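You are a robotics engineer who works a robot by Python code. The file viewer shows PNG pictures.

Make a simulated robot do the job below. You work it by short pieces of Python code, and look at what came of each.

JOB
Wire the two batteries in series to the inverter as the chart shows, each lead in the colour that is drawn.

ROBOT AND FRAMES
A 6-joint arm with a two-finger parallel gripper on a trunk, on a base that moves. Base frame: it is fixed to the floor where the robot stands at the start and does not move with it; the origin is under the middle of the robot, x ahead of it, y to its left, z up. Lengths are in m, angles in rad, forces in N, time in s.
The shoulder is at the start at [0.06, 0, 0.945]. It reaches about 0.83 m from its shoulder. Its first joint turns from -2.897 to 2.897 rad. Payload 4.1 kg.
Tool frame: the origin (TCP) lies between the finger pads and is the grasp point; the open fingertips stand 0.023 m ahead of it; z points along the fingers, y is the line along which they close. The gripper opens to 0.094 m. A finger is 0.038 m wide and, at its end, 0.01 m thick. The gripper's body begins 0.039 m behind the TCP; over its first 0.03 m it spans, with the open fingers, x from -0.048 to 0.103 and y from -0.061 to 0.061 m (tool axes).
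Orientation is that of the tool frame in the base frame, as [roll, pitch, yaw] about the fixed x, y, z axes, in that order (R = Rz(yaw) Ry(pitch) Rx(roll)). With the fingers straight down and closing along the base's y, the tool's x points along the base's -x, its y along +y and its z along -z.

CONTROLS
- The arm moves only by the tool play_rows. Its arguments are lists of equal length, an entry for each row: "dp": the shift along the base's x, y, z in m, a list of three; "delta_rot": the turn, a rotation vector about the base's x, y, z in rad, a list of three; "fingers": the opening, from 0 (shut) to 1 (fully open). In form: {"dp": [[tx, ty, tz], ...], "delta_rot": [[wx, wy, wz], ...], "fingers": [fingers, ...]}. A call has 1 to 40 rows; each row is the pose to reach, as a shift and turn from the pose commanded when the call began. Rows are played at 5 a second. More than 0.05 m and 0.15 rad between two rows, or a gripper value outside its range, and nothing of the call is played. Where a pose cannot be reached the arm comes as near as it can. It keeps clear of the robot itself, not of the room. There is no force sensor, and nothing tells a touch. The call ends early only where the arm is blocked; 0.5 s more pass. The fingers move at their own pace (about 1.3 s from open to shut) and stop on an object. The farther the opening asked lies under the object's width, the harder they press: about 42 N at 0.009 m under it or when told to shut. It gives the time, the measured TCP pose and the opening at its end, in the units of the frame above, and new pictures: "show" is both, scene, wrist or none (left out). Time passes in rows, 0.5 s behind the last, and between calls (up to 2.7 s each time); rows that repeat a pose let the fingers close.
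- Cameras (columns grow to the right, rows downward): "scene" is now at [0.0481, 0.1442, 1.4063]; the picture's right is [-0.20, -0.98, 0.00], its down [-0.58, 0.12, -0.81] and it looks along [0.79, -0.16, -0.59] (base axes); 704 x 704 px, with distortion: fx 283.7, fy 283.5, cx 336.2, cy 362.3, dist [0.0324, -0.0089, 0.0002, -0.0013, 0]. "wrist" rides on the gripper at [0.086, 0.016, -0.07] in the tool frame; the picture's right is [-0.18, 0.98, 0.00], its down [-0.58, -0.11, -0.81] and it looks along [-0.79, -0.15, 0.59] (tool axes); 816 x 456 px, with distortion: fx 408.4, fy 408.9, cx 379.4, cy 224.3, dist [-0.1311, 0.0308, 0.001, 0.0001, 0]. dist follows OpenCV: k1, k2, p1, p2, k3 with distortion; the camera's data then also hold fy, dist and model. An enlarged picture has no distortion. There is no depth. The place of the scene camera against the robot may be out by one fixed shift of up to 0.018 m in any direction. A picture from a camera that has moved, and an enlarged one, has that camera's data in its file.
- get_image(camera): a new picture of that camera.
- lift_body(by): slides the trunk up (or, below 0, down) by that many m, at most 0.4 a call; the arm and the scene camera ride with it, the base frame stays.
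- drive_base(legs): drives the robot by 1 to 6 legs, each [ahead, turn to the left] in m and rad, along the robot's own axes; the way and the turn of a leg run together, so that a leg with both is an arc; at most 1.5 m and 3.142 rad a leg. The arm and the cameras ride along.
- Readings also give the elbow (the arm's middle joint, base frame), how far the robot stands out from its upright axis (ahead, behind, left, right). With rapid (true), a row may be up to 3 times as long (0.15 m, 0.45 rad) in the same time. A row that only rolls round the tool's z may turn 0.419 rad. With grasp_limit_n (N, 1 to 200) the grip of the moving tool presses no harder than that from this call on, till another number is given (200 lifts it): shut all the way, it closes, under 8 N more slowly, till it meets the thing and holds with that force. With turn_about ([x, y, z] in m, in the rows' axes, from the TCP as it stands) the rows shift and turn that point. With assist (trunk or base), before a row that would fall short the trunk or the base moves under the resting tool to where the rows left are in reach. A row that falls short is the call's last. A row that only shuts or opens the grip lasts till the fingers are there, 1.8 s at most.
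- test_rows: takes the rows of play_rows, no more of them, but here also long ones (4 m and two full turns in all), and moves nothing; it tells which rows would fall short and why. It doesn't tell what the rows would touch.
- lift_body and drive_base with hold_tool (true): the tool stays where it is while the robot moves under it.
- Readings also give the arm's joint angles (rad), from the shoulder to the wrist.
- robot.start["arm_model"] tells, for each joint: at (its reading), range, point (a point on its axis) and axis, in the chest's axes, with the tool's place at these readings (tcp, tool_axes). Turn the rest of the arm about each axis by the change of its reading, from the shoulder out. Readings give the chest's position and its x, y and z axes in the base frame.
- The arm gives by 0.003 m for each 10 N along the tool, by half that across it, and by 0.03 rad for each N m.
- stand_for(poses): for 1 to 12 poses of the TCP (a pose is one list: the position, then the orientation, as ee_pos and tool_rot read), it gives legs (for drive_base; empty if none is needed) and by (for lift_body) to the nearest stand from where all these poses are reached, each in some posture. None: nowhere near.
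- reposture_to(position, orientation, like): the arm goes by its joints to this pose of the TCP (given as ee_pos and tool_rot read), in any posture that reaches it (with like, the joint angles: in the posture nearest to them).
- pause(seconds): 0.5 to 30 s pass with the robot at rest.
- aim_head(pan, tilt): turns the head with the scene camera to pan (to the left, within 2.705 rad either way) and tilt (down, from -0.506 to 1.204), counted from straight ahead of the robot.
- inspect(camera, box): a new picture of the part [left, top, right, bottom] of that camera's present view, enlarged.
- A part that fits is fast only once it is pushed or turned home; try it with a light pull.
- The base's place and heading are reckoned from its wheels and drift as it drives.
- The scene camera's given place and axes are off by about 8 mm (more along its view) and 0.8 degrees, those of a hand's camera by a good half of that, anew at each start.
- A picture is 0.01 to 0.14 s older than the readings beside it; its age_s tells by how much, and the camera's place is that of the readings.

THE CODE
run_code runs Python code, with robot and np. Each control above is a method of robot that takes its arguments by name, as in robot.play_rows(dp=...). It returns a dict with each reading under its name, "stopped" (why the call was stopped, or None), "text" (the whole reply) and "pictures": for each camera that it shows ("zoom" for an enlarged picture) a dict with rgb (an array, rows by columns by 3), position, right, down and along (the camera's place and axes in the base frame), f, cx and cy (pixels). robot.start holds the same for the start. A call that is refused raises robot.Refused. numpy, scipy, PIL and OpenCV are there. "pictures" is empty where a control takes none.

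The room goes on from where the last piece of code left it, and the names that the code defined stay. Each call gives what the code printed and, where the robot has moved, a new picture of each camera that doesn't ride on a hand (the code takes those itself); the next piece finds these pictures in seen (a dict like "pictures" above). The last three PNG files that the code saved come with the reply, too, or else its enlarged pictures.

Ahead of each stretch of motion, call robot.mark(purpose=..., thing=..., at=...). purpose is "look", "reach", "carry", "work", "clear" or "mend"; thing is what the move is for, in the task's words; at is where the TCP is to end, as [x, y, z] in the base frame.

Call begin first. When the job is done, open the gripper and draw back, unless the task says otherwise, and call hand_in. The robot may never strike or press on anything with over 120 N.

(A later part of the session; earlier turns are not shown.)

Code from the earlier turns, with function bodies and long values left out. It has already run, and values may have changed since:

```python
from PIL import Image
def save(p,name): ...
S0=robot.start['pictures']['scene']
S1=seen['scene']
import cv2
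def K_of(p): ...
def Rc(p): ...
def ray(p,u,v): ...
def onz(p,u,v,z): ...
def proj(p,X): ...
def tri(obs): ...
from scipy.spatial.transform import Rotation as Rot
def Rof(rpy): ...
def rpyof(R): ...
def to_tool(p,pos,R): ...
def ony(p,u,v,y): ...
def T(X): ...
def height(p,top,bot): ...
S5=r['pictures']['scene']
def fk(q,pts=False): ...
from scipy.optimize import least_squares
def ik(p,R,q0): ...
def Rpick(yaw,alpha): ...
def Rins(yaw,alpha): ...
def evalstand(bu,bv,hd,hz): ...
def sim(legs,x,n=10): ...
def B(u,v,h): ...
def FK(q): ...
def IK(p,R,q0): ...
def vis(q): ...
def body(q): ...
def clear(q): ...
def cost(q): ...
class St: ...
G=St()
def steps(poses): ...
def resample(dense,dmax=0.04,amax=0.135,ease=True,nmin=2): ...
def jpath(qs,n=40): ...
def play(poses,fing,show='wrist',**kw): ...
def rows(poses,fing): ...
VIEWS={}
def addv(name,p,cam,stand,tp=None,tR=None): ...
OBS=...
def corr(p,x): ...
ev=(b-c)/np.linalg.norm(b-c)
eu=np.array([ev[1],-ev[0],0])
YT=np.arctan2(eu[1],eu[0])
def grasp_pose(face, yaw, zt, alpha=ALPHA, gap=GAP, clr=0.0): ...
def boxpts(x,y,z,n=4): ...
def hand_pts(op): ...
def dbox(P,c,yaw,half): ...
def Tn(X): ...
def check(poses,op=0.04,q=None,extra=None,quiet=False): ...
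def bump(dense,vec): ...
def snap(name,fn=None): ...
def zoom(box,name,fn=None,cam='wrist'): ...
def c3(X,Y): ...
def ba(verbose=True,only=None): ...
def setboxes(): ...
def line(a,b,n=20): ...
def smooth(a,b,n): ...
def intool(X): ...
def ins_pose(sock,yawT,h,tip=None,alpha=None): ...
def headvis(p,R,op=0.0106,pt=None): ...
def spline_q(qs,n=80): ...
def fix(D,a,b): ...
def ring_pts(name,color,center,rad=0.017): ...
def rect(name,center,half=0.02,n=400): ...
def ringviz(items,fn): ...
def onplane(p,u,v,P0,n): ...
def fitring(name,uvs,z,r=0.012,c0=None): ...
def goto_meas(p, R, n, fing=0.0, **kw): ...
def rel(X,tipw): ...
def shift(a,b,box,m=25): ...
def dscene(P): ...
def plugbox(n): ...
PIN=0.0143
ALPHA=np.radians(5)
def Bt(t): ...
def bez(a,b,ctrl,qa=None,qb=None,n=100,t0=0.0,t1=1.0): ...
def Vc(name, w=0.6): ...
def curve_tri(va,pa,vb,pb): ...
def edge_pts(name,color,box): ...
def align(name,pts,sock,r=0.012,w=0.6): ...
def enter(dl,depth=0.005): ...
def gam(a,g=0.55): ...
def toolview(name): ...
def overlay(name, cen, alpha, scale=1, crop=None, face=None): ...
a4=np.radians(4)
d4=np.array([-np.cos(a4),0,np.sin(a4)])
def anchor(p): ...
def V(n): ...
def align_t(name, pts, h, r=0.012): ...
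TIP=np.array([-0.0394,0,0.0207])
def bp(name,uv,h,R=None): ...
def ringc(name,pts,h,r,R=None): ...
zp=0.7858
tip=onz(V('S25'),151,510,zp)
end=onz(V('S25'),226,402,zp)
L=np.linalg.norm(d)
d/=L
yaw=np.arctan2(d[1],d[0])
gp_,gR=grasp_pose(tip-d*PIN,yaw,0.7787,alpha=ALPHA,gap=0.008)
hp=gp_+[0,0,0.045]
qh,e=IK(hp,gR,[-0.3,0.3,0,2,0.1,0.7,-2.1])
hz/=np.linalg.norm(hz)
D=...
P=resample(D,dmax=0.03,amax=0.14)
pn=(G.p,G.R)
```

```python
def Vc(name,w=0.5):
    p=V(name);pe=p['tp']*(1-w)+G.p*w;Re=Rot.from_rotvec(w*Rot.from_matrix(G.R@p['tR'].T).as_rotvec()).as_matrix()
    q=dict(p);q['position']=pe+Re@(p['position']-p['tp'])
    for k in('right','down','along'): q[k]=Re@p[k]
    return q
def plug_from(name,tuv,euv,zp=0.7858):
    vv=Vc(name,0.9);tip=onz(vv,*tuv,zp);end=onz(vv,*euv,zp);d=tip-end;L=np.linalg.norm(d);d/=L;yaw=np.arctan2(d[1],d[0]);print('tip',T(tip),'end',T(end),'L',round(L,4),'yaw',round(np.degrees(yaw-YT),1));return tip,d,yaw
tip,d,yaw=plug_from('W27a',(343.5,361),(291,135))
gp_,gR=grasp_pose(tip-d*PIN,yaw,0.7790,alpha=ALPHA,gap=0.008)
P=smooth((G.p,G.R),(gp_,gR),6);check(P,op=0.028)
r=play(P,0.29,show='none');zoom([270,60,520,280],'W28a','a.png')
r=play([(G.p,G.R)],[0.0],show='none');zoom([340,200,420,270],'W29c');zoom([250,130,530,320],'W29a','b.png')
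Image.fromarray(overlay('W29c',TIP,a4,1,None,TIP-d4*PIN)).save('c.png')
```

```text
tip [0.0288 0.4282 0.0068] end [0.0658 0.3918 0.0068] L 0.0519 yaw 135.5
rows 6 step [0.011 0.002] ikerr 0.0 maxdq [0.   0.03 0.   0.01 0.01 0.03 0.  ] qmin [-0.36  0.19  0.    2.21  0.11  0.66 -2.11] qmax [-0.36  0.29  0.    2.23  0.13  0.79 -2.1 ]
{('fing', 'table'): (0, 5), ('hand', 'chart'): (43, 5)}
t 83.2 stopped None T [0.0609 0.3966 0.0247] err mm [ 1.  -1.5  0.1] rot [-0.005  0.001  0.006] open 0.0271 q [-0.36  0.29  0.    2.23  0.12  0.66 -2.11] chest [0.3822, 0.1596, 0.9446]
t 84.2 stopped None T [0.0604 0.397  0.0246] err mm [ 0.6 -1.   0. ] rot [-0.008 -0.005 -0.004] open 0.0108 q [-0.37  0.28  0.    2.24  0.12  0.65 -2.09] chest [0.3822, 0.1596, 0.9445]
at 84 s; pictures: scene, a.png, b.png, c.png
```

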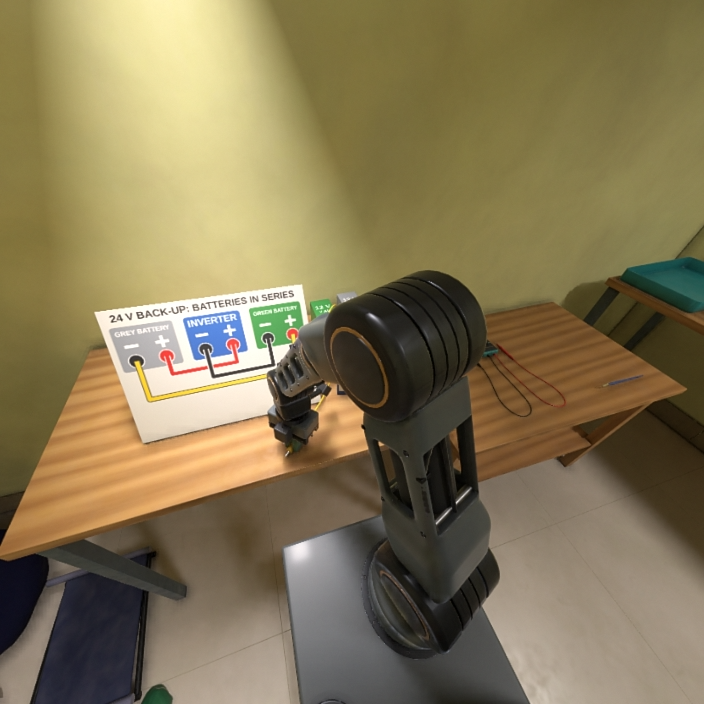

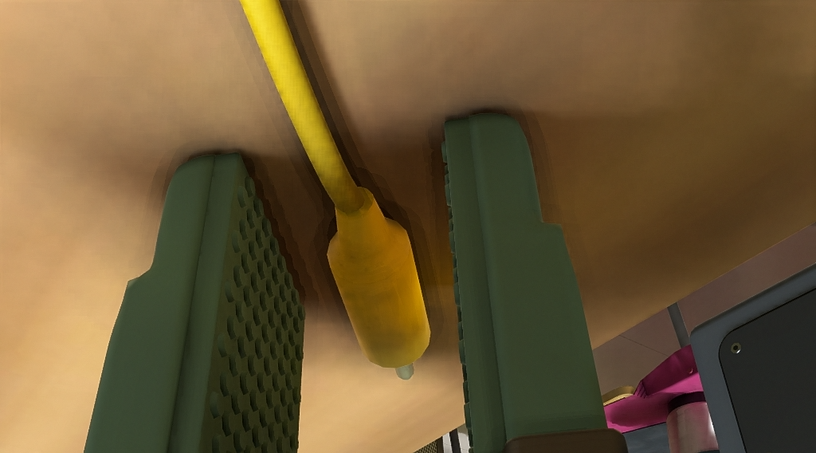

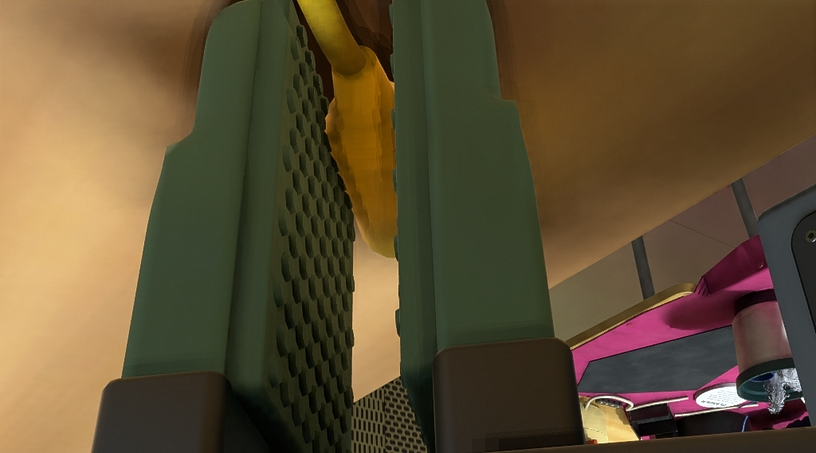

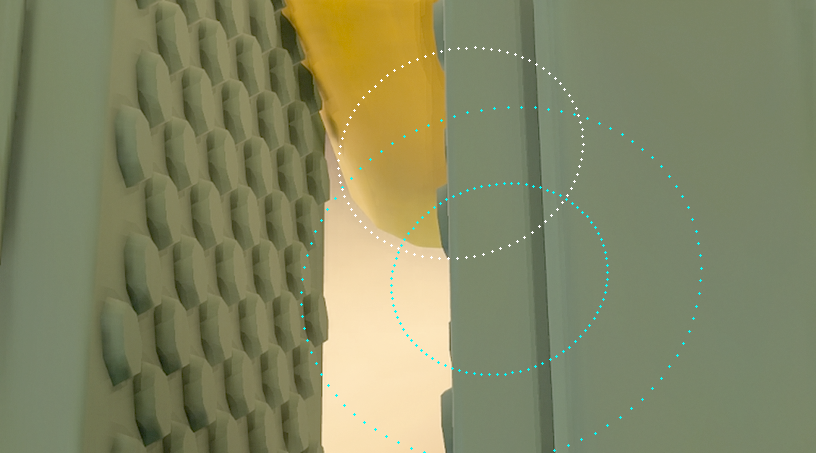

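```python
TIP=np.array([-0.0393,0,0.0211])
OBS['gm'].append(('W26a',649,262.5));OBS['nm'].append(('W26a',228,283))
XC,PX=ba(verbose=False)
for yw in(8,12,16,20):
    hp,hR=ins_pose(PX['gm'],yw,0.016);qh,e=IK(hp,hR,[0.3,0.8,0,1.6,-0.7,-0.9,-2.6]);print(yw,qh,e)
hp,hR=ins_pose(PX['gm'],12,0.012);qh,e=IK(hp,hR,[0.3,0.8,0,1.6,-0.7,-0.9,-2.6])
pts=np.array([G.p,G.p+[0,0,0.12]-ev*0.02,Bt((0.07,0.22,0.2)),Bt((0.27,0.17,0.23)),hp+[0,0,0.05]-eu*0.015+ev*0.005,hp])
D0=bez((G.p,G.R),(hp,hR),pts[1:-1],t0=0.06,t1=0.8)
# keep the wrist centres of that path, but take the wrist joints linearly so that the wrist passes straight through its stretched pose
s=np.r_[0,np.cumsum(np.linalg.norm(np.diff([p for p,R in D0],axis=0),axis=1))];s/=s[-1];m=np.clip((s-0.06)/0.74,0,1)
def ik_wrist(p,w,q0):
    def f(x):
        q=np.array([x[0],x[1],0,x[2],*w]);return FK(q)[0]-p
    x=least_squares(f,[q0[0],q0[1],q0[3]]).x;return np.array([x[0],x[1],0,x[2],*w])
Qs=[];q=G.q.copy()
for (p,R),mm in zip(D0,s):
    q=ik_wrist(p,G.q[4:]+(qh[4:]-G.q[4:])*np.clip((mm-0.05)/0.9,0,1),q);Qs.append(q)
D=fix([FK(q)[:2] for q in Qs],(G.p,G.R),(hp,hR));P=resample(D,dmax=0.028,amax=0.11)
Q,_=check(P,op=0.011,extra=[TIP])
for i,(p,R) in enumerate(P): print(i,T(p+R@TIP).round(3),(R[:,2]@np.stack([eu,ev,[0,0,1]],1)).round(2),(R[:,1][2]).round(2),Q[i].round(2))
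print(robot.test_rows(**rows(P,0.))['text'])
```

```text
8 [ 0.3029  0.6524  0.      1.7477 -0.621  -0.8353 -2.7359] 1.7775971616717045e-14
12 [ 0.3279  0.6679  0.      1.7189 -0.7419 -0.8656 -2.658 ] 2.227919514036482e-11
16 [ 0.3512  0.6863  0.      1.6847 -0.8554 -0.9007 -2.5852] 1.7018358047080014e-15
20 [ 0.3726  0.7075  0.      1.645  -0.9614 -0.9399 -2.5174] 2.522513893405097e-12
rows 22 step [0.028 0.108] ikerr 0.0 maxdq [0.06 0.12 0.   0.11 0.36 0.09 0.28] qmin [-0.36 -0.24  0.    1.72 -0.74 -0.87 -2.67] qmax [ 0.33  0.68  0.    2.51  0.13  0.66 -2.11]
{('fing', 'plug_gp'): (8, 21), ('fing', 'table'): (9, 0), ('fing', 'grey'): (13, 21), ('hand', 'grey'): (32, 21), ('fing', 'plug_np'): (35, 20), ('hand', 'green'): (37, 21), ('hand', 'inv'): (37, 21), ('arm', 'inv'): (40, 21), ('hand', 'plug_np'): (44, 21), ('fing', 'green'): (45, 21), ('hand', 'plug_gp'): (46, 21), ('hand', 'chart'): (50, 0)}
0 [0.031 0.425 0.016] [-0.04  0.07 -1.  ] -0.02 [-0.36  0.25  0.    2.25  0.13  0.66 -2.11]
1 [0.033 0.419 0.034] [ 0.02  0.08 -1.  ] -0.07 [-0.34  0.18  0.    2.28  0.12  0.65 -2.11]
2 [0.035 0.41  0.048] [ 0.12  0.09 -0.99] -0.15 [-0.33  0.09  0.    2.33  0.09  0.58 -2.14]
3 [0.039 0.399 0.062] [ 0.22  0.1  -0.97] -0.22 [-0.31  0.    0.    2.38  0.06  0.52 -2.16]
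4 [0.044 0.386 0.075] [ 0.32  0.1  -0.94] -0.28 [-0.28 -0.07  0.    2.43  0.02  0.45 -2.19]
5 [0.053 0.372 0.087] [ 0.41  0.1  -0.91] -0.33 [-0.25 -0.14  0.    2.46 -0.01  0.38 -2.22]
6 [0.063 0.355 0.099] [ 0.51  0.08 -0.86] -0.37 [-0.2  -0.2   0.    2.49 -0.05  0.31 -2.25]
7 [0.077 0.336 0.111] [ 0.59  0.07 -0.8 ] -0.4 [-0.15 -0.23  0.    2.51 -0.09  0.23 -2.29]
8 [0.094 0.316 0.122] [ 0.67  0.04 -0.74] -0.41 [-0.09 -0.24  0.    2.51 -0.12  0.14 -2.34]
9 [0.113 0.295 0.131] [ 0.73  0.01 -0.68] -0.41 [-0.03 -0.23  0.    2.49 -0.08  0.05 -2.47]
10 [0.135 0.275 0.139] [ 0.79 -0.01 -0.62] -0.4 [ 0.03 -0.19  0.    2.47 -0.44 -0.04 -2.19]
11 [0.158 0.256 0.146] [ 0.83 -0.02 -0.56] -0.37 [ 0.08 -0.14  0.    2.43 -0.37 -0.13 -2.34]
12 [0.182 0.239 0.151] [ 0.86 -0.03 -0.5 ] -0.34 [ 0.12 -0.08  0.    2.38 -0.4  -0.22 -2.4 ]
13 [0.207 0.222 0.155] [ 0.9  -0.02 -0.44] -0.3 [ 0.17 -0.    0.    2.32 -0.44 -0.31 -2.44]
14 [0.234 0.207 0.157] [ 0.92 -0.01 -0.39] -0.26 [ 0.2   0.08  0.    2.26 -0.49 -0.4  -2.48]
15 [0.261 0.193 0.157] [ 0.95  0.02 -0.33] -0.22 [ 0.23  0.16  0.    2.18 -0.53 -0.49 -2.52]
16 [0.289 0.181 0.156] [ 0.96  0.05 -0.26] -0.17 [ 0.26  0.26  0.    2.1  -0.58 -0.58 -2.55]
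17 [0.317 0.17  0.152] [ 0.97  0.09 -0.2 ] -0.12 [ 0.29  0.36  0.    2.01 -0.63 -0.68 -2.59]
18 [0.344 0.161 0.145] [ 0.98  0.14 -0.14] -0.06 [ 0.31  0.47  0.    1.91 -0.68 -0.77 -2.62]
19 [0.37  0.153 0.132] [ 0.98  0.2  -0.08] -0.0 [ 0.33  0.58  0.    1.8  -0.73 -0.86 -2.66]
20 [0.383 0.15  0.117] [ 0.98  0.21 -0.08] 0.0 [ 0.33  0.65  0.    1.74 -0.74 -0.87 -2.66]
21 [0.386 0.148 0.108] [ 0.97  0.21 -0.09] 0.0 [ 0.33  0.68  0.    1.72 -0.74 -0.87 -2.67]
every row is in reach
at 84 s; pictures: scene
```

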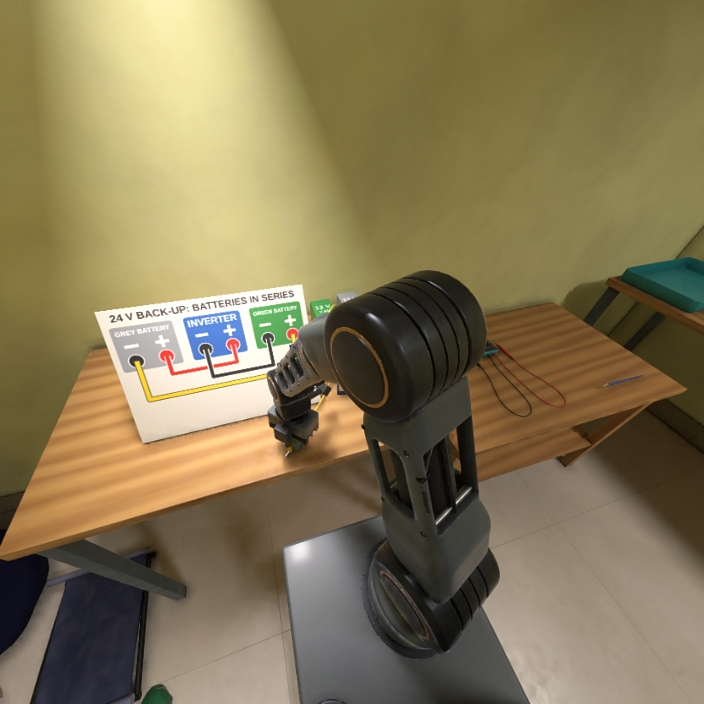

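```python
robot.mark(purpose='carry',thing='yellow lead plug to grey battery -',at=ins_pose(PX['gm'],12,-0.014)[0].tolist())
r=play(P[:17],0.0,show='none');snap('W30','a.png');zoom([280,265,430,430],'S30','b.png','scene');PREST=P[17:]
```

```text
t 88.1 stopped None T [0.2748 0.174  0.2001] err mm [-3.9  1.2  1.3] rot [ 0.002 -0.001  0.002] open 0.0104 q [ 0.27  0.24  0.    2.11 -0.59 -0.59 -2.54] chest [0.3822, 0.1597, 0.9445]
at 88 s; pictures: scene, a.png, b.png
```

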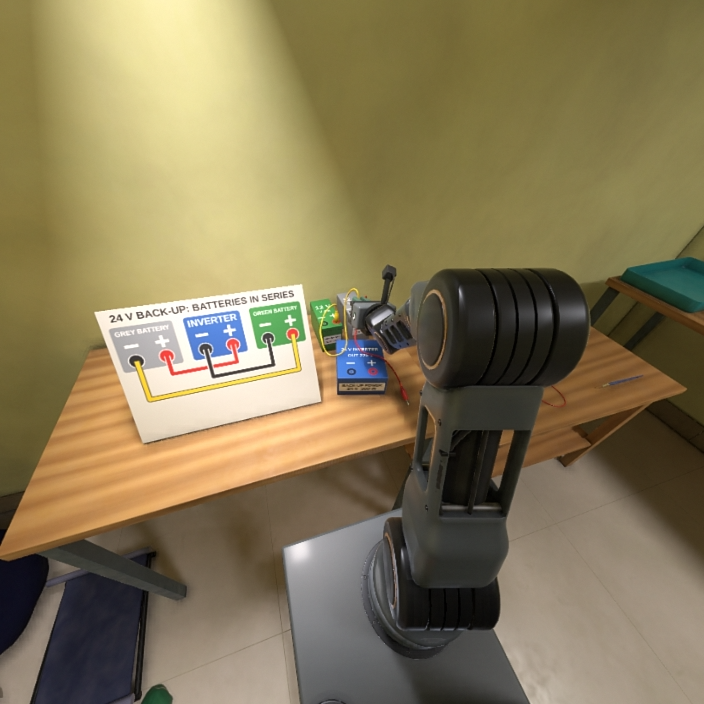

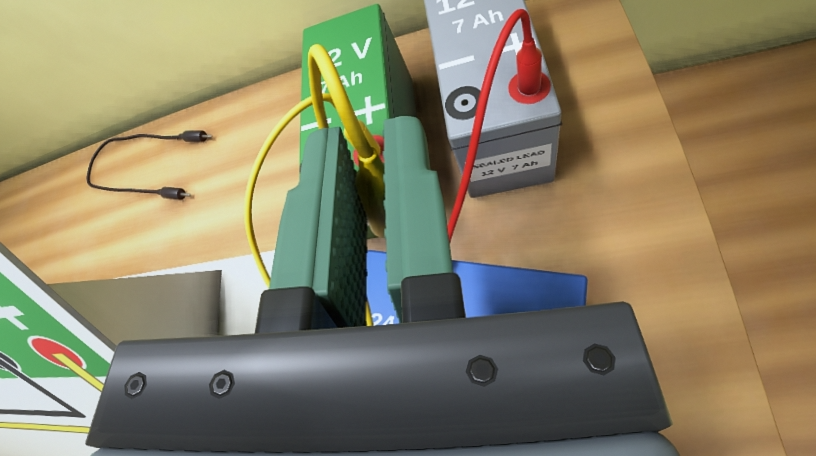

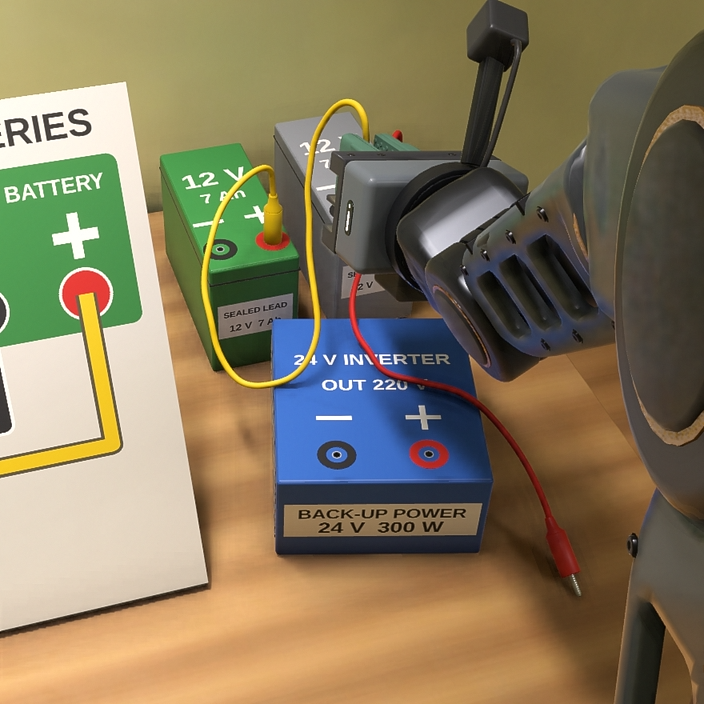

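```python
r=play(PREST,0.0,show='none');snap('W31','a.png');zoom([340,215,420,300],'W31c');zoom([250,130,530,320],'W31a','b.png')
Image.fromarray(overlay('W31c',TIP+d4*0.012,a4,1,None,TIP-d4*PIN)).save('c.png')
```

```text
t 89.6 stopped None T [0.3692 0.1444 0.1498] err mm [-0.  -0.4  1.1] rot [-0.001 -0.004 -0.005] open 0.0104 q [ 0.33  0.67  0.    1.72 -0.73 -0.88 -2.67] chest [0.3824, 0.1596, 0.9445]
at 90 s; pictures: scene, a.png, b.png, c.png
```

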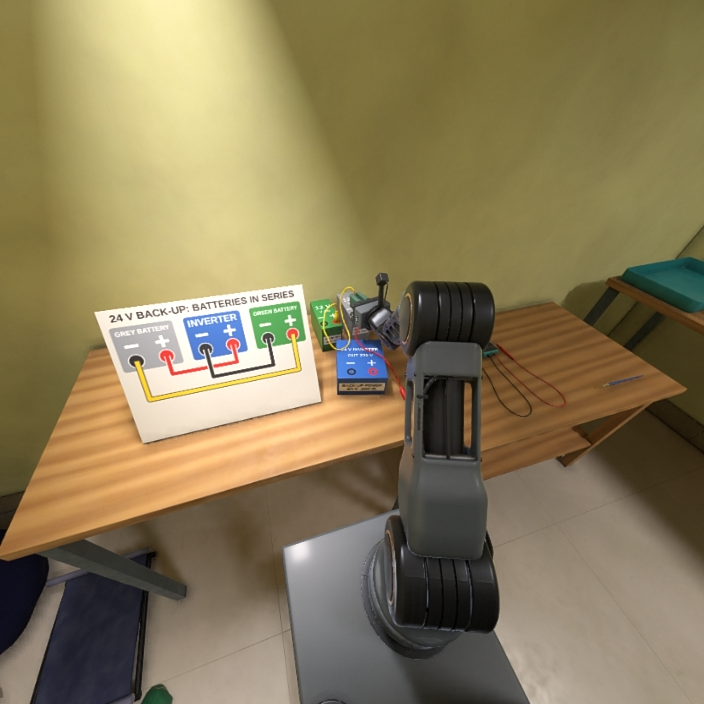

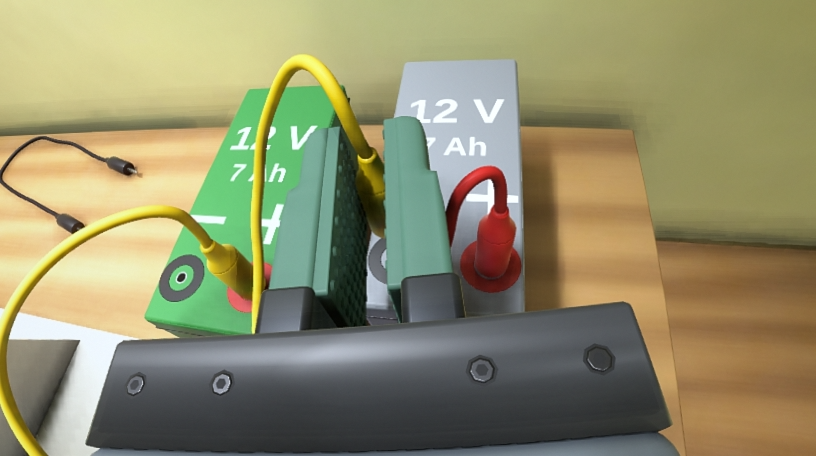

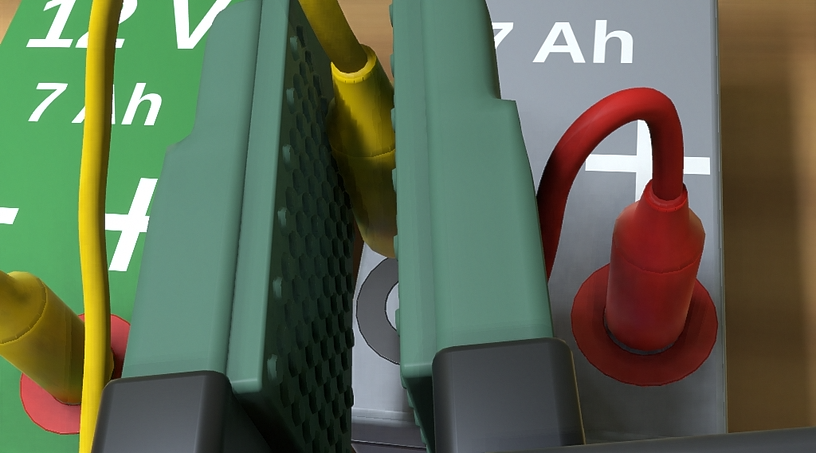

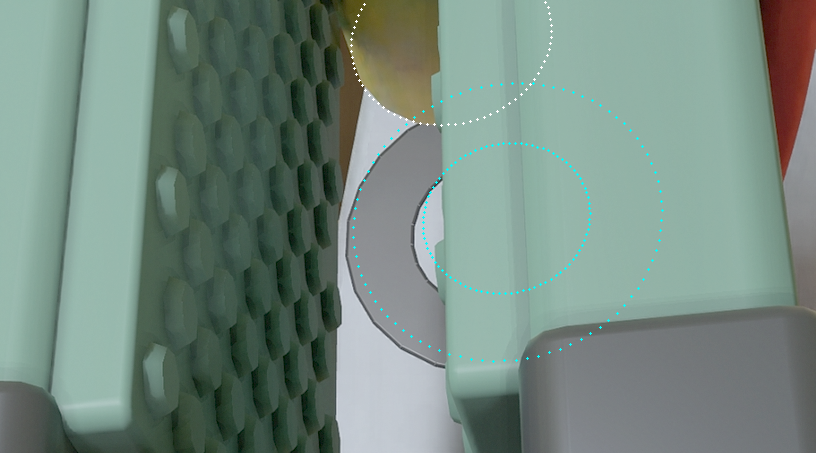

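```python
TIP=np.array([-0.0394,0,0.0208])
def dark_center(name,uv,rad):
    im=np.asarray(VIEWS[name]['rgb']).astype(float).mean(2);u,v=int(uv[0]),int(uv[1]);sub=im[v-rad:v+rad+1,u-rad:u+rad+1]
    th=sub.min()+0.35*(np.percentile(sub,90)-sub.min());n,lab,st,cen=cv2.connectedComponentsWithStats((sub<th).astype('uint8'))
    i=1+np.argmin(np.linalg.norm(cen[1:]-rad,axis=1));return cen[i]+[u-rad,v-rad]
zoom([140,235,240,315],'W31n','a.png')
uvn=dark_center('W31n',proj(V('W31n'),onz(V('W31'),181.5,277,PX['nm'][2]))[0],35);print(uvn)
ring=[(420,124),(385,148),(358,190),(346,245),(352,290),(372,324),(405,352),(444,367)];ringi=[(441,178),(421,203),(412,238),(418,268),(436,288)]
gpr=[(573,305),(577,340),(598,368),(640,386),(684,378),(712,350),(718,322),(706,292),(590,276)]
def solve_h(ringname,ring,others,h0):
    for h in(h0-0.002,h0,h0+0.002):
        c=ringc(ringname,ring,h,0.012);print(round(h,4),rel(np.r_[c,0],np.zeros(3)),[round(1000*(np.linalg.norm(c-f(h))-dist),2) for f,dist in others])
def ringfree(name,pts,h):
    X=np.array([bp(name,uv,h) for uv in pts])[:,:2];return least_squares(lambda c:np.linalg.norm(X-c,axis=1)-0.012,X.mean(0)).x
solve_h('W31c',ring,[(lambda h:bp('W31n',uvn,h)[:2],np.linalg.norm(PX['gm']-PX['nm'])),(lambda h:ringfree('W31a',gpr,h),np.linalg.norm(PX['gm']-PX['gp']))],0.012)
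print(T(VIEWS['W31']['tp']+VIEWS['W31']['tR']@TIP),T(PX['gm']))
```

```text
[365.4623 236.3206]
0.01 [-2.03 -0.16  0.  ] [np.float64(-1.51), np.float64(-1.14)]
0.012 [-1.04 -0.6   0.  ] [np.float64(-0.37), np.float64(-0.44)]
0.014 [-0.05 -1.05  0.  ] [np.float64(0.77), np.float64(0.25)]
[0.387  0.1474 0.1091] [0.3864 0.1485 0.0957]
at 90 s; pictures: a.png
```

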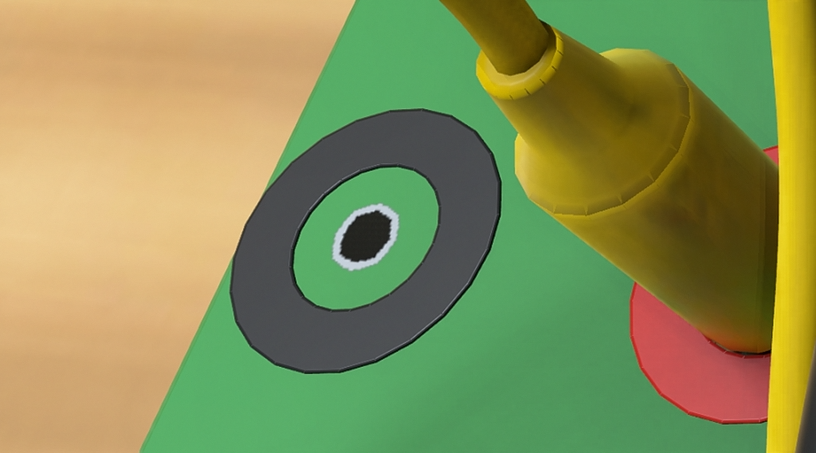

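```python
dl=align_t('W31c',ring,0.013)
robot.mark(purpose='work',thing='yellow plug into grey battery -',at=(G.p+dl-[0,0,0.014]).tolist())
p1=G.p+dl*[1,1,0]
r=play([(p1-[0,0,z],G.R) for z in(0.003,0.008,0.011)],0.0,show='none')
zoom([340,215,420,285],'W32c');zoom([120,220,220,300],'W32n')
Image.fromarray(overlay('W32c',TIP+d4*0.002,a4,1,None,TIP-d4*PIN)).save('a.png');save(VIEWS['W32n'],'b.png');V('W32c')
print(T(VIEWS['W32c']['tp']+VIEWS['W32c']['tR']@TIP))
```

```text
n 8 res 0.23 along,lat,dz [ -0.55  -0.86 -13.  ]
t 90.5 stopped None T [0.368  0.1455 0.1371] err mm [-0.4  0.  -0.6] rot [-0.    -0.004 -0.005] open 0.0104 q [ 0.33  0.7   0.    1.72 -0.71 -0.9  -2.7 ] chest [0.3824, 0.1595, 0.9445]
[0.3858 0.1484 0.0965]
at 91 s; pictures: scene, a.png, b.png
```

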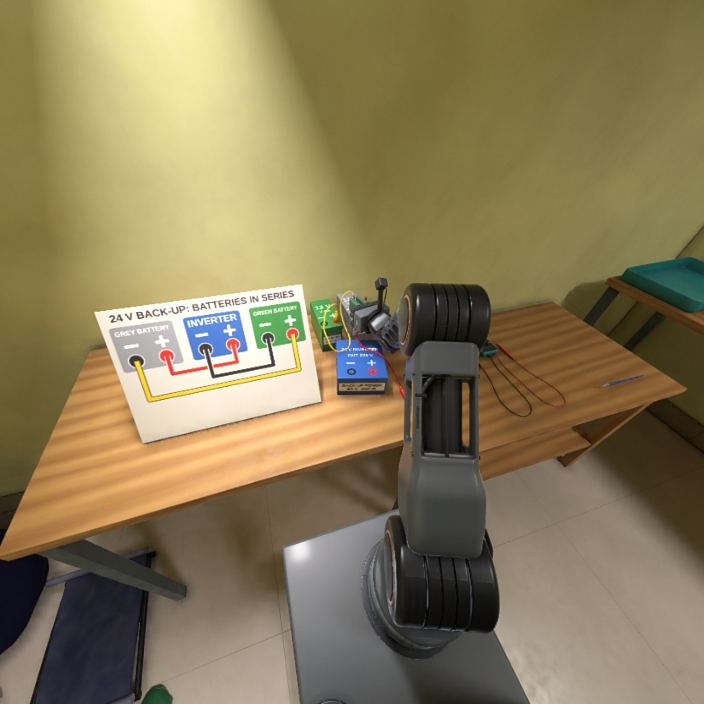

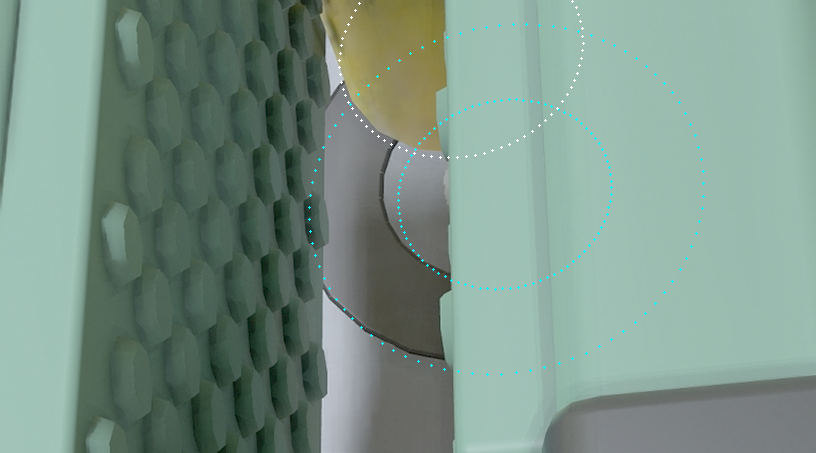

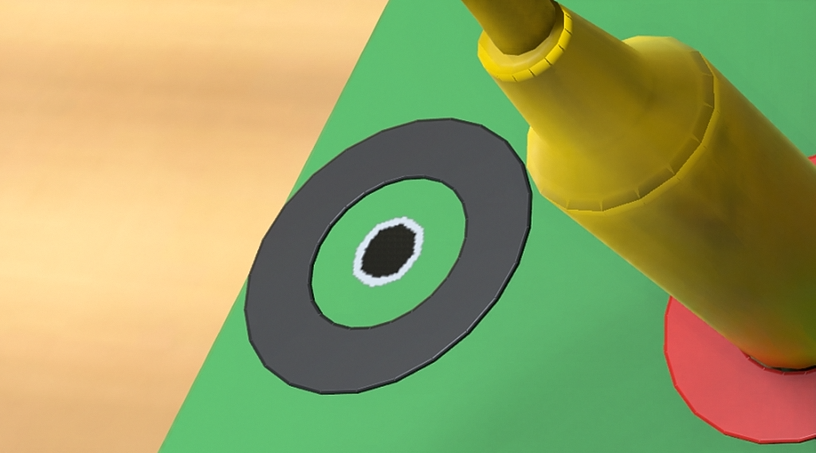

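```python
uvn=dark_center('W32n',(388,252),40)
ring=[(343,82),(325,107),(324,287),(342,312),(365,332),(405,350),(443,360)];ringi=[(398,142),(386,165),(382,197),(388,228),(408,255),(449,275)]
solve_h('W32c',ring,[(lambda h:bp('W32n',uvn,h)[:2],np.linalg.norm(PX['gm']-PX['nm']))],0.001)
for h in(0.0005,0.0015): align_t('W32c',ring,h);align_t('W32c',ringi,h,r=0.0065)
```

```text
-0.001 [-0.72 -0.13  0.  ] [np.float64(-0.3)]
0.001 [ 0.33 -0.62  0.  ] [np.float64(0.94)]
0.003 [ 1.38 -1.11  0.  ] [np.float64(2.19)]
n 7 res 0.11 along,lat,dz [ 0.07 -0.5  -0.5 ]
n 6 res 0.11 along,lat,dz [-0.14 -0.72 -0.5 ]
n 7 res 0.11 along,lat,dz [ 0.6  -0.75 -1.5 ]
n 6 res 0.09 along,lat,dz [ 0.4 -0.9 -1.5]
at 91 s; pictures: none, as the robot has not moved
```

```python
p1=G.p+G.R[:,1]*-0.0004
r=play([(p1-[0,0,z],G.R) for z in(0.001,0.0028,0.0045)],0.0,show='none')
zoom([340,215,420,285],'W33c');Image.fromarray(overlay('W33c',TIP-d4*0.004,a4,1,None,TIP-d4*PIN)).save('a.png')
print(T(VIEWS['W33c']['tp']+VIEWS['W33c']['tR']@TIP))
```

```text
t 91.6 stopped None T [0.3685 0.1445 0.1331] err mm [-0.1 -1.5 -0.1] rot [-0.002 -0.004 -0.007] open 0.0104 q [ 0.33  0.71  0.    1.72 -0.71 -0.9  -2.7 ] chest [0.382, 0.1596, 0.9445]
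[0.3861 0.148  0.0928]
at 92 s; pictures: scene, a.png
```

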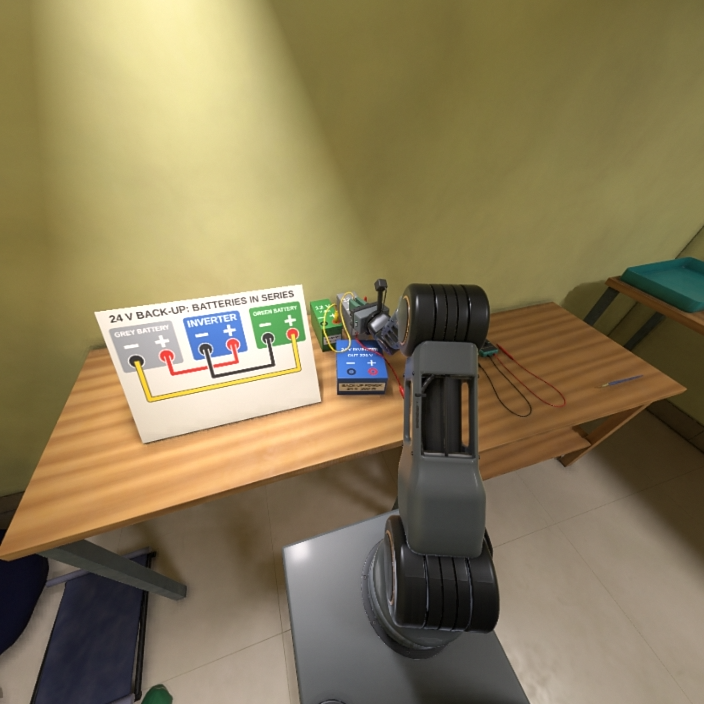

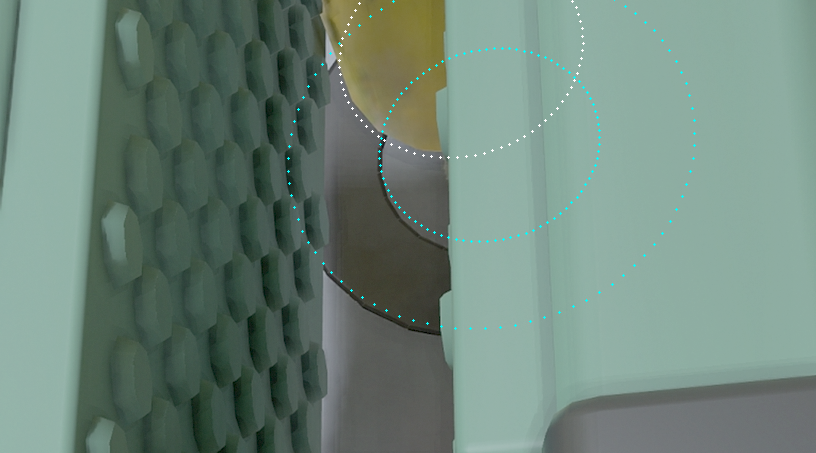

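```python
r=play([(G.p-[0,0,z],G.R) for z in(0.003,0.007,0.011,0.0145,0.0173)],0.0,show='none')
zoom([340,200,420,270],'W34c');snap('W34','b.png')
Image.fromarray(overlay('W34c',TIP-d4*PIN,a4,1,None,None)).save('a.png');print(T(VIEWS['W34c']['tp']+VIEWS['W34c']['tR']@TIP))
```

```text
t 92.7 stopped None T [0.3689 0.1451 0.1231] err mm [ 0.4 -0.9  7.2] rot [-0.004 -0.016 -0.006] open 0.0104 q [ 0.33  0.74  0.    1.72 -0.69 -0.93 -2.73] chest [0.3817, 0.1593, 0.9444]
[0.3867 0.1489 0.0823]
at 93 s; pictures: scene, b.png, a.png
```

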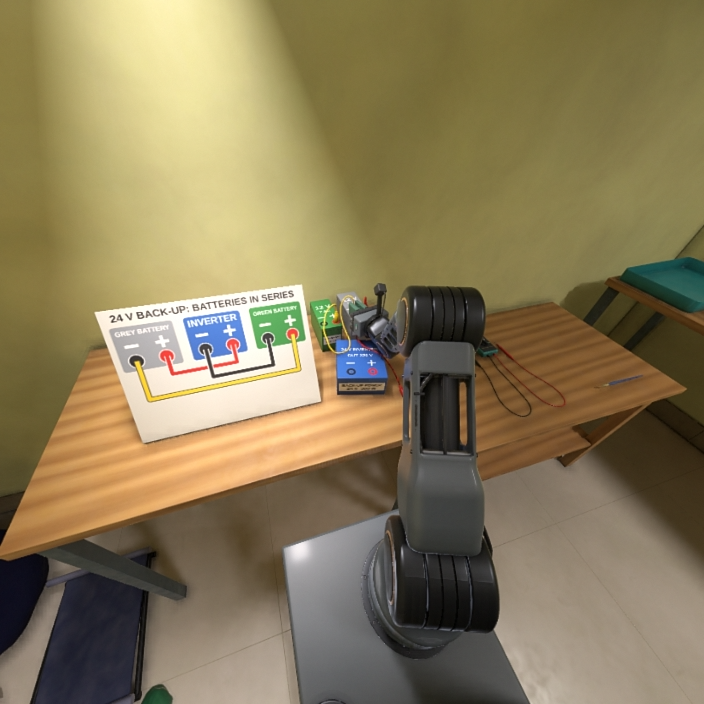

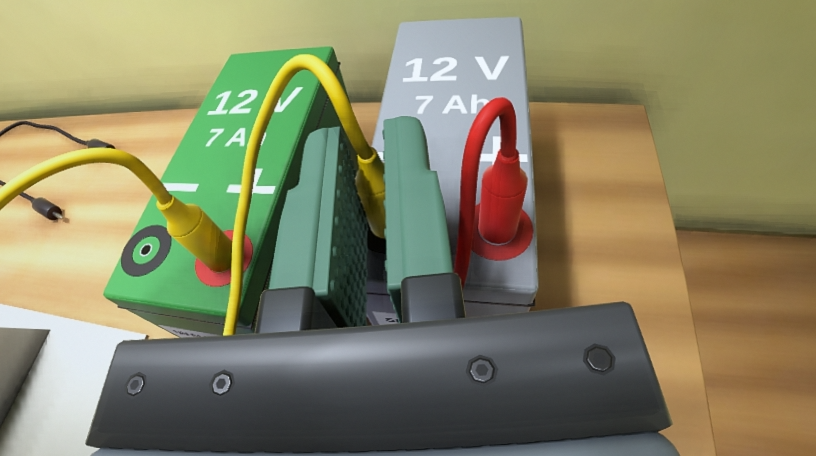

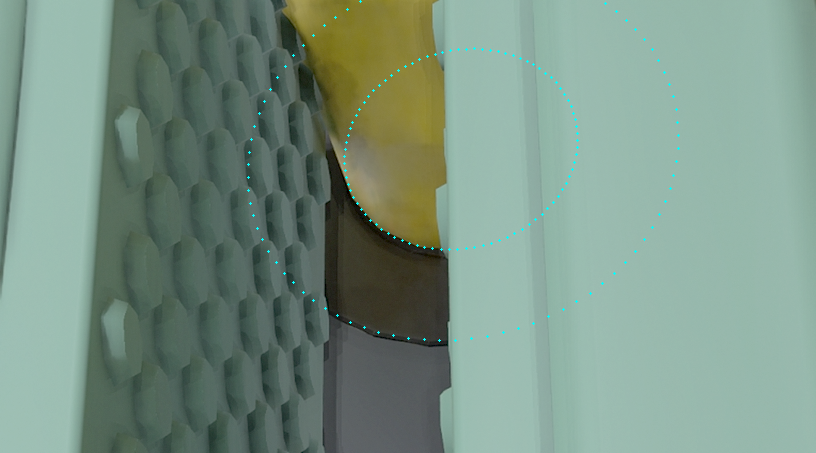

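```python
r=play([(G.p+[0,0,z],G.R) for z in(0.003,0.006,0.0083)],0.0,show='none')
zoom([340,200,420,270],'W35c')
Image.fromarray(np.concatenate([gam(VIEWS['W34c']['rgb'])[130:400,250:550],gam(VIEWS['W35c']['rgb'])[130:400,250:550]],1)).resize((1200,540)).save('a.png');print(T(VIEWS['W35c']['tp']+VIEWS['W35c']['tR']@TIP))
zoom([330,480,530,700],'S35','b.png','scene')
print(G.last['text'])
```

```text
t 93.5 stopped None T [0.3692 0.1451 0.1233] err mm [ 0.7 -1.  -0.9] rot [-0.002 -0.005 -0.007] open 0.0104 q [ 0.33  0.73  0.    1.72 -0.7  -0.92 -2.72] chest [0.3832, 0.1602, 0.9432]
[0.3863 0.1485 0.0823]
t: 93.5
ee_pos: [1.0296, -0.092, 0.9023]
tool_rot: [3.115, -1.488, 0.033]
opening: 0.0104
joint angles: [0.328, 0.728, 0.0, 1.724, -0.696, -0.918, -2.721]
elbow: [0.6429, 0.0313, 1.1555]
joints allow a turn about the tool's z of: [5.585, -0.175]
trunk travel left (down, up): [-0.375, 0.215]
robot x, y, heading: [0.3784, 0.1617, -0.197]
stands out: [0.711, 0.263, 0.273, 0.268]
chest position: [0.3832, 0.1602, 0.9432]
chest axes: [[0.9798, -0.2002, -0.0001], [0.2002, 0.9798, 0.0001], [0.0001, -0.0001, 1.0]]
head pan, tilt: [-0.298, 0.798]
at 94 s; pictures: scene, a.png, b.png
```

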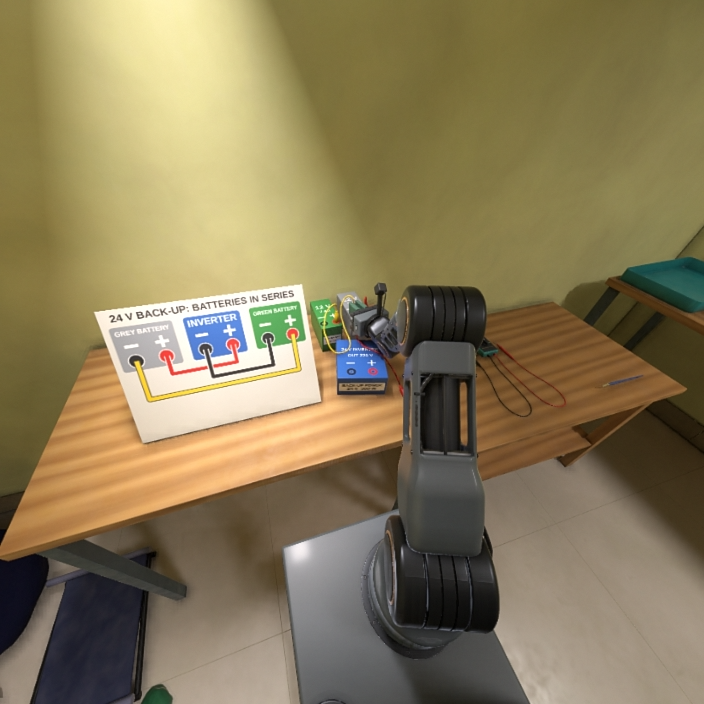

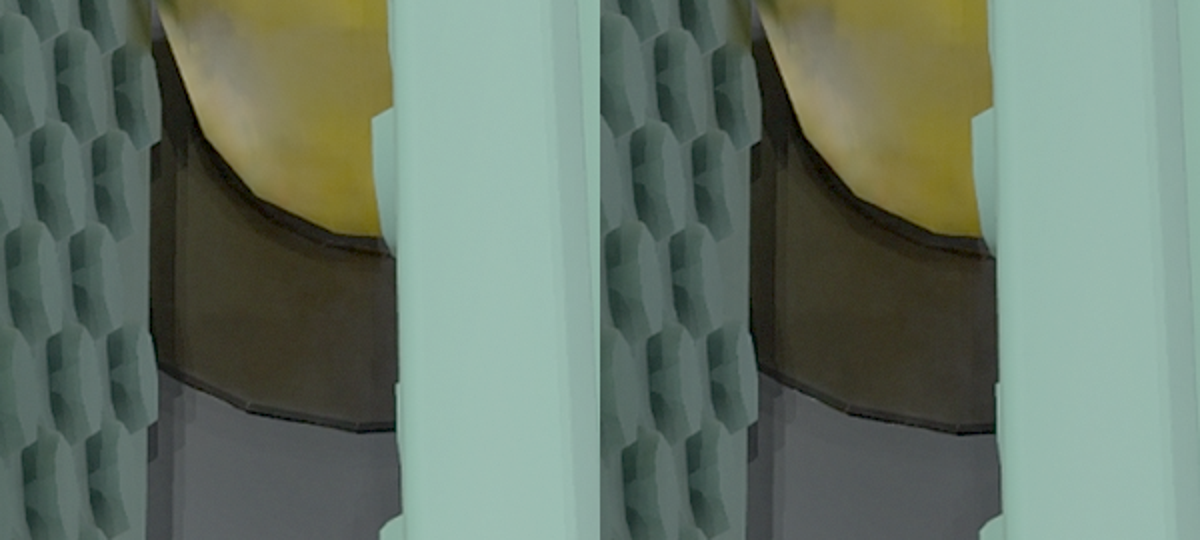

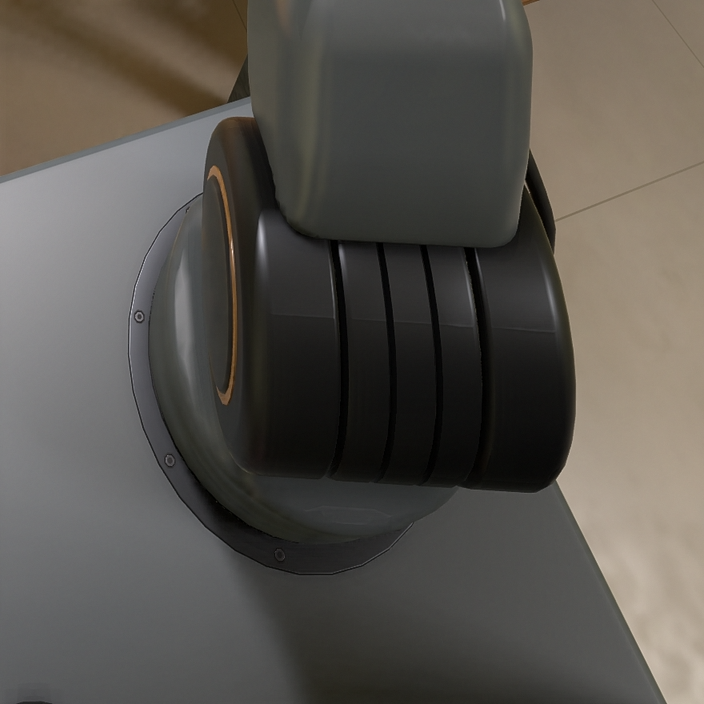

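```python
CH=np.array(G.last['chest position']);CR=np.array(G.last['chest axes']).T
vv=V('S35');pts=[(196,196),(160,228),(135,275),(129,330),(135,400),(160,480),(205,540),(260,568),(330,574),(375,560),(410,528)]
def f(x): return [np.linalg.norm((CR.T@(onz(vv,u,v,x[0])-CH))[:2]-[0.06,0])-x[1] for u,v in pts]
s=least_squares(f,[0.7,0.1]);print(s.x,np.round(s.fun,4));zpl=s.x[0]-0.003
for n,uv in dict(fl=(284,548),left=(290,700),front=(392,511),r1=(495,655),r2=(528,702)).items(): print(n,CR.T@(onz(V('S6'),*uv,zpl)-CH))
S0c=corr(dict(S0,cam='scene',stand=1),XC)
print('S0',onz(S0c,287,630,zpl),onz(S0c,457,589,zpl))
save(VIEWS['W27'],'a.png');save(VIEWS['W14'],'b.png')
```

```text
[0.7791 0.0798] [-0.0003 -0.0001  0.0001 -0.0021 -0.0019  0.0013  0.0025  0.0003 -0.0007
  0.0002  0.0006]
fl [ 0.1755  0.1907 -0.1671]
left [-0.0024  0.2084 -0.1671]
front [ 0.178  -0.0246 -0.1671]
r1 [-0.0441 -0.0906 -0.1671]
r2 [-0.0948 -0.1048 -0.1671]
S0 [0.1802 0.1941 0.7761] [ 0.1792 -0.106   0.7761]
at 94 s; pictures: a.png, b.png
```

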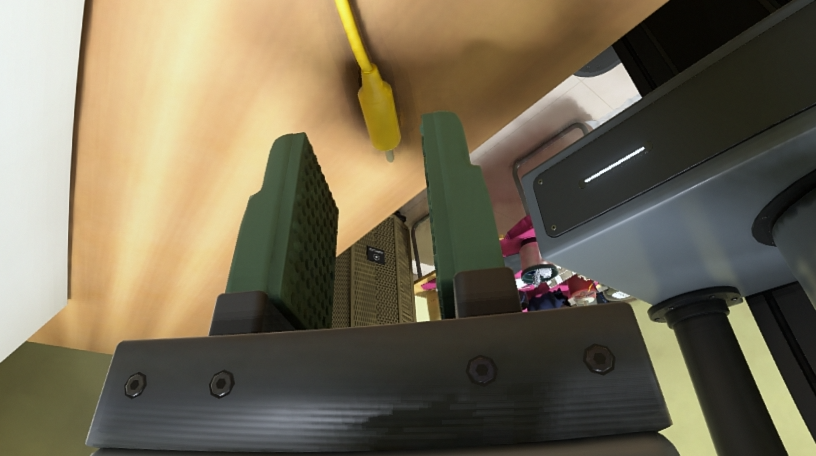

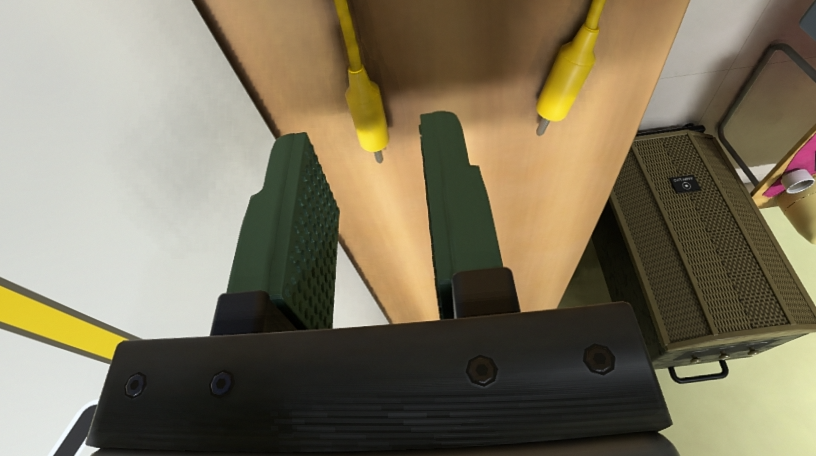

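```python
def inchest(p): return to_tool(p,CH,CR)
w=inchest(V('W27'))
def onx(p,u,v,x): o,d=ray(p,u,v);return o+d*(x-o[0])/d[0]
for uv in[(541,258),(519,178),(645,97),(816,5),(816,150)]: print('front face',onx(w,*uv,0.18))
for uv in[(612,42),(645,95),(667,3),(700,60),(748,296),(800,420)]: print('column',onx(w,*uv,-0.10),onx(w,*uv,-0.2))
def sc(p,st=0): return corr(dict(p,cam='scene',stand=st),XC)
print('col top',tri([(sc(S1,1),540,504),(sc(S5,1),106,556)]),tri([(sc(S1,1),690,553),(sc(S5,1),226,485)]))
for n,uv in dict(iron=(166,630),iron2=(140,683),plug=(192,686),green=(151,580),tread=(135,578),tread2=(177,487),legFL=(187,520),legFLb=(179,523),legFR=(366,523),legFRb=(373,522),legBL=(220,438),wall1=(260,432),wall2=(340,432),wall3=(150,433)).items(): print(n,T(onz(sc(S0),*uv,0.0))[:2])
print('chest',T(CH),'legFL',T(onz(V('S6'),186,594,0)))
Image.fromarray(S0['rgb'][400:460,200:380]).resize((1080,360),Image.LANCZOS).save('a.png')
```

```text
front face [ 0.18    0.1936 -0.1658]
front face [ 0.18    0.1947 -0.2406]
front face [ 0.18    0.0847 -0.2404]
front face [ 0.18   -0.0086 -0.2299]
front face [ 0.18    0.0292 -0.1536]
column [-0.1     0.1228 -0.5984] [-0.2     0.1363 -0.7038]
column [-0.1     0.1205 -0.4691] [-0.2     0.1335 -0.5503]
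column [-0.1     0.0311 -0.5936] [-0.2     0.0273 -0.6981]
column [-0.1     0.0414 -0.4679] [-0.2     0.0396 -0.5488]
column [-0.1     0.1211 -0.1638] [-0.2     0.1343 -0.1877]
column [-0.1     0.1268 -0.0436] [-0.2    0.141 -0.045]
col top (array([-0.1217, -0.1181,  1.2004]), [0.0006234010389261374, 0.0006234010389260099]) (array([-0.2139, -0.1211,  1.1946]), [0.001241706440322929, 0.0012417064403231269])
iron [-0.3576  0.7948]
iron2 [-0.485   0.8146]
plug [-0.4903  0.6443]
green [-0.2096  0.9298]
tread [-0.203   0.9974]
tread2 [0.1868 1.0148]
legFL [0.0226 0.8901]
legFLb [0.0091 0.9211]
legFR [0.0167 0.0448]
legFRb [0.0218 0.0113]
legBL [0.5061 0.9052]
wall1 [0.5561 0.6725]
wall2 [0.5642 0.1683]
wall3 [0.5409 1.3468]
chest [-0.314   0.2664  0.1642] legFL [ 0.0175  0.892  -0.779 ]
at 94 s; pictures: a.png
```

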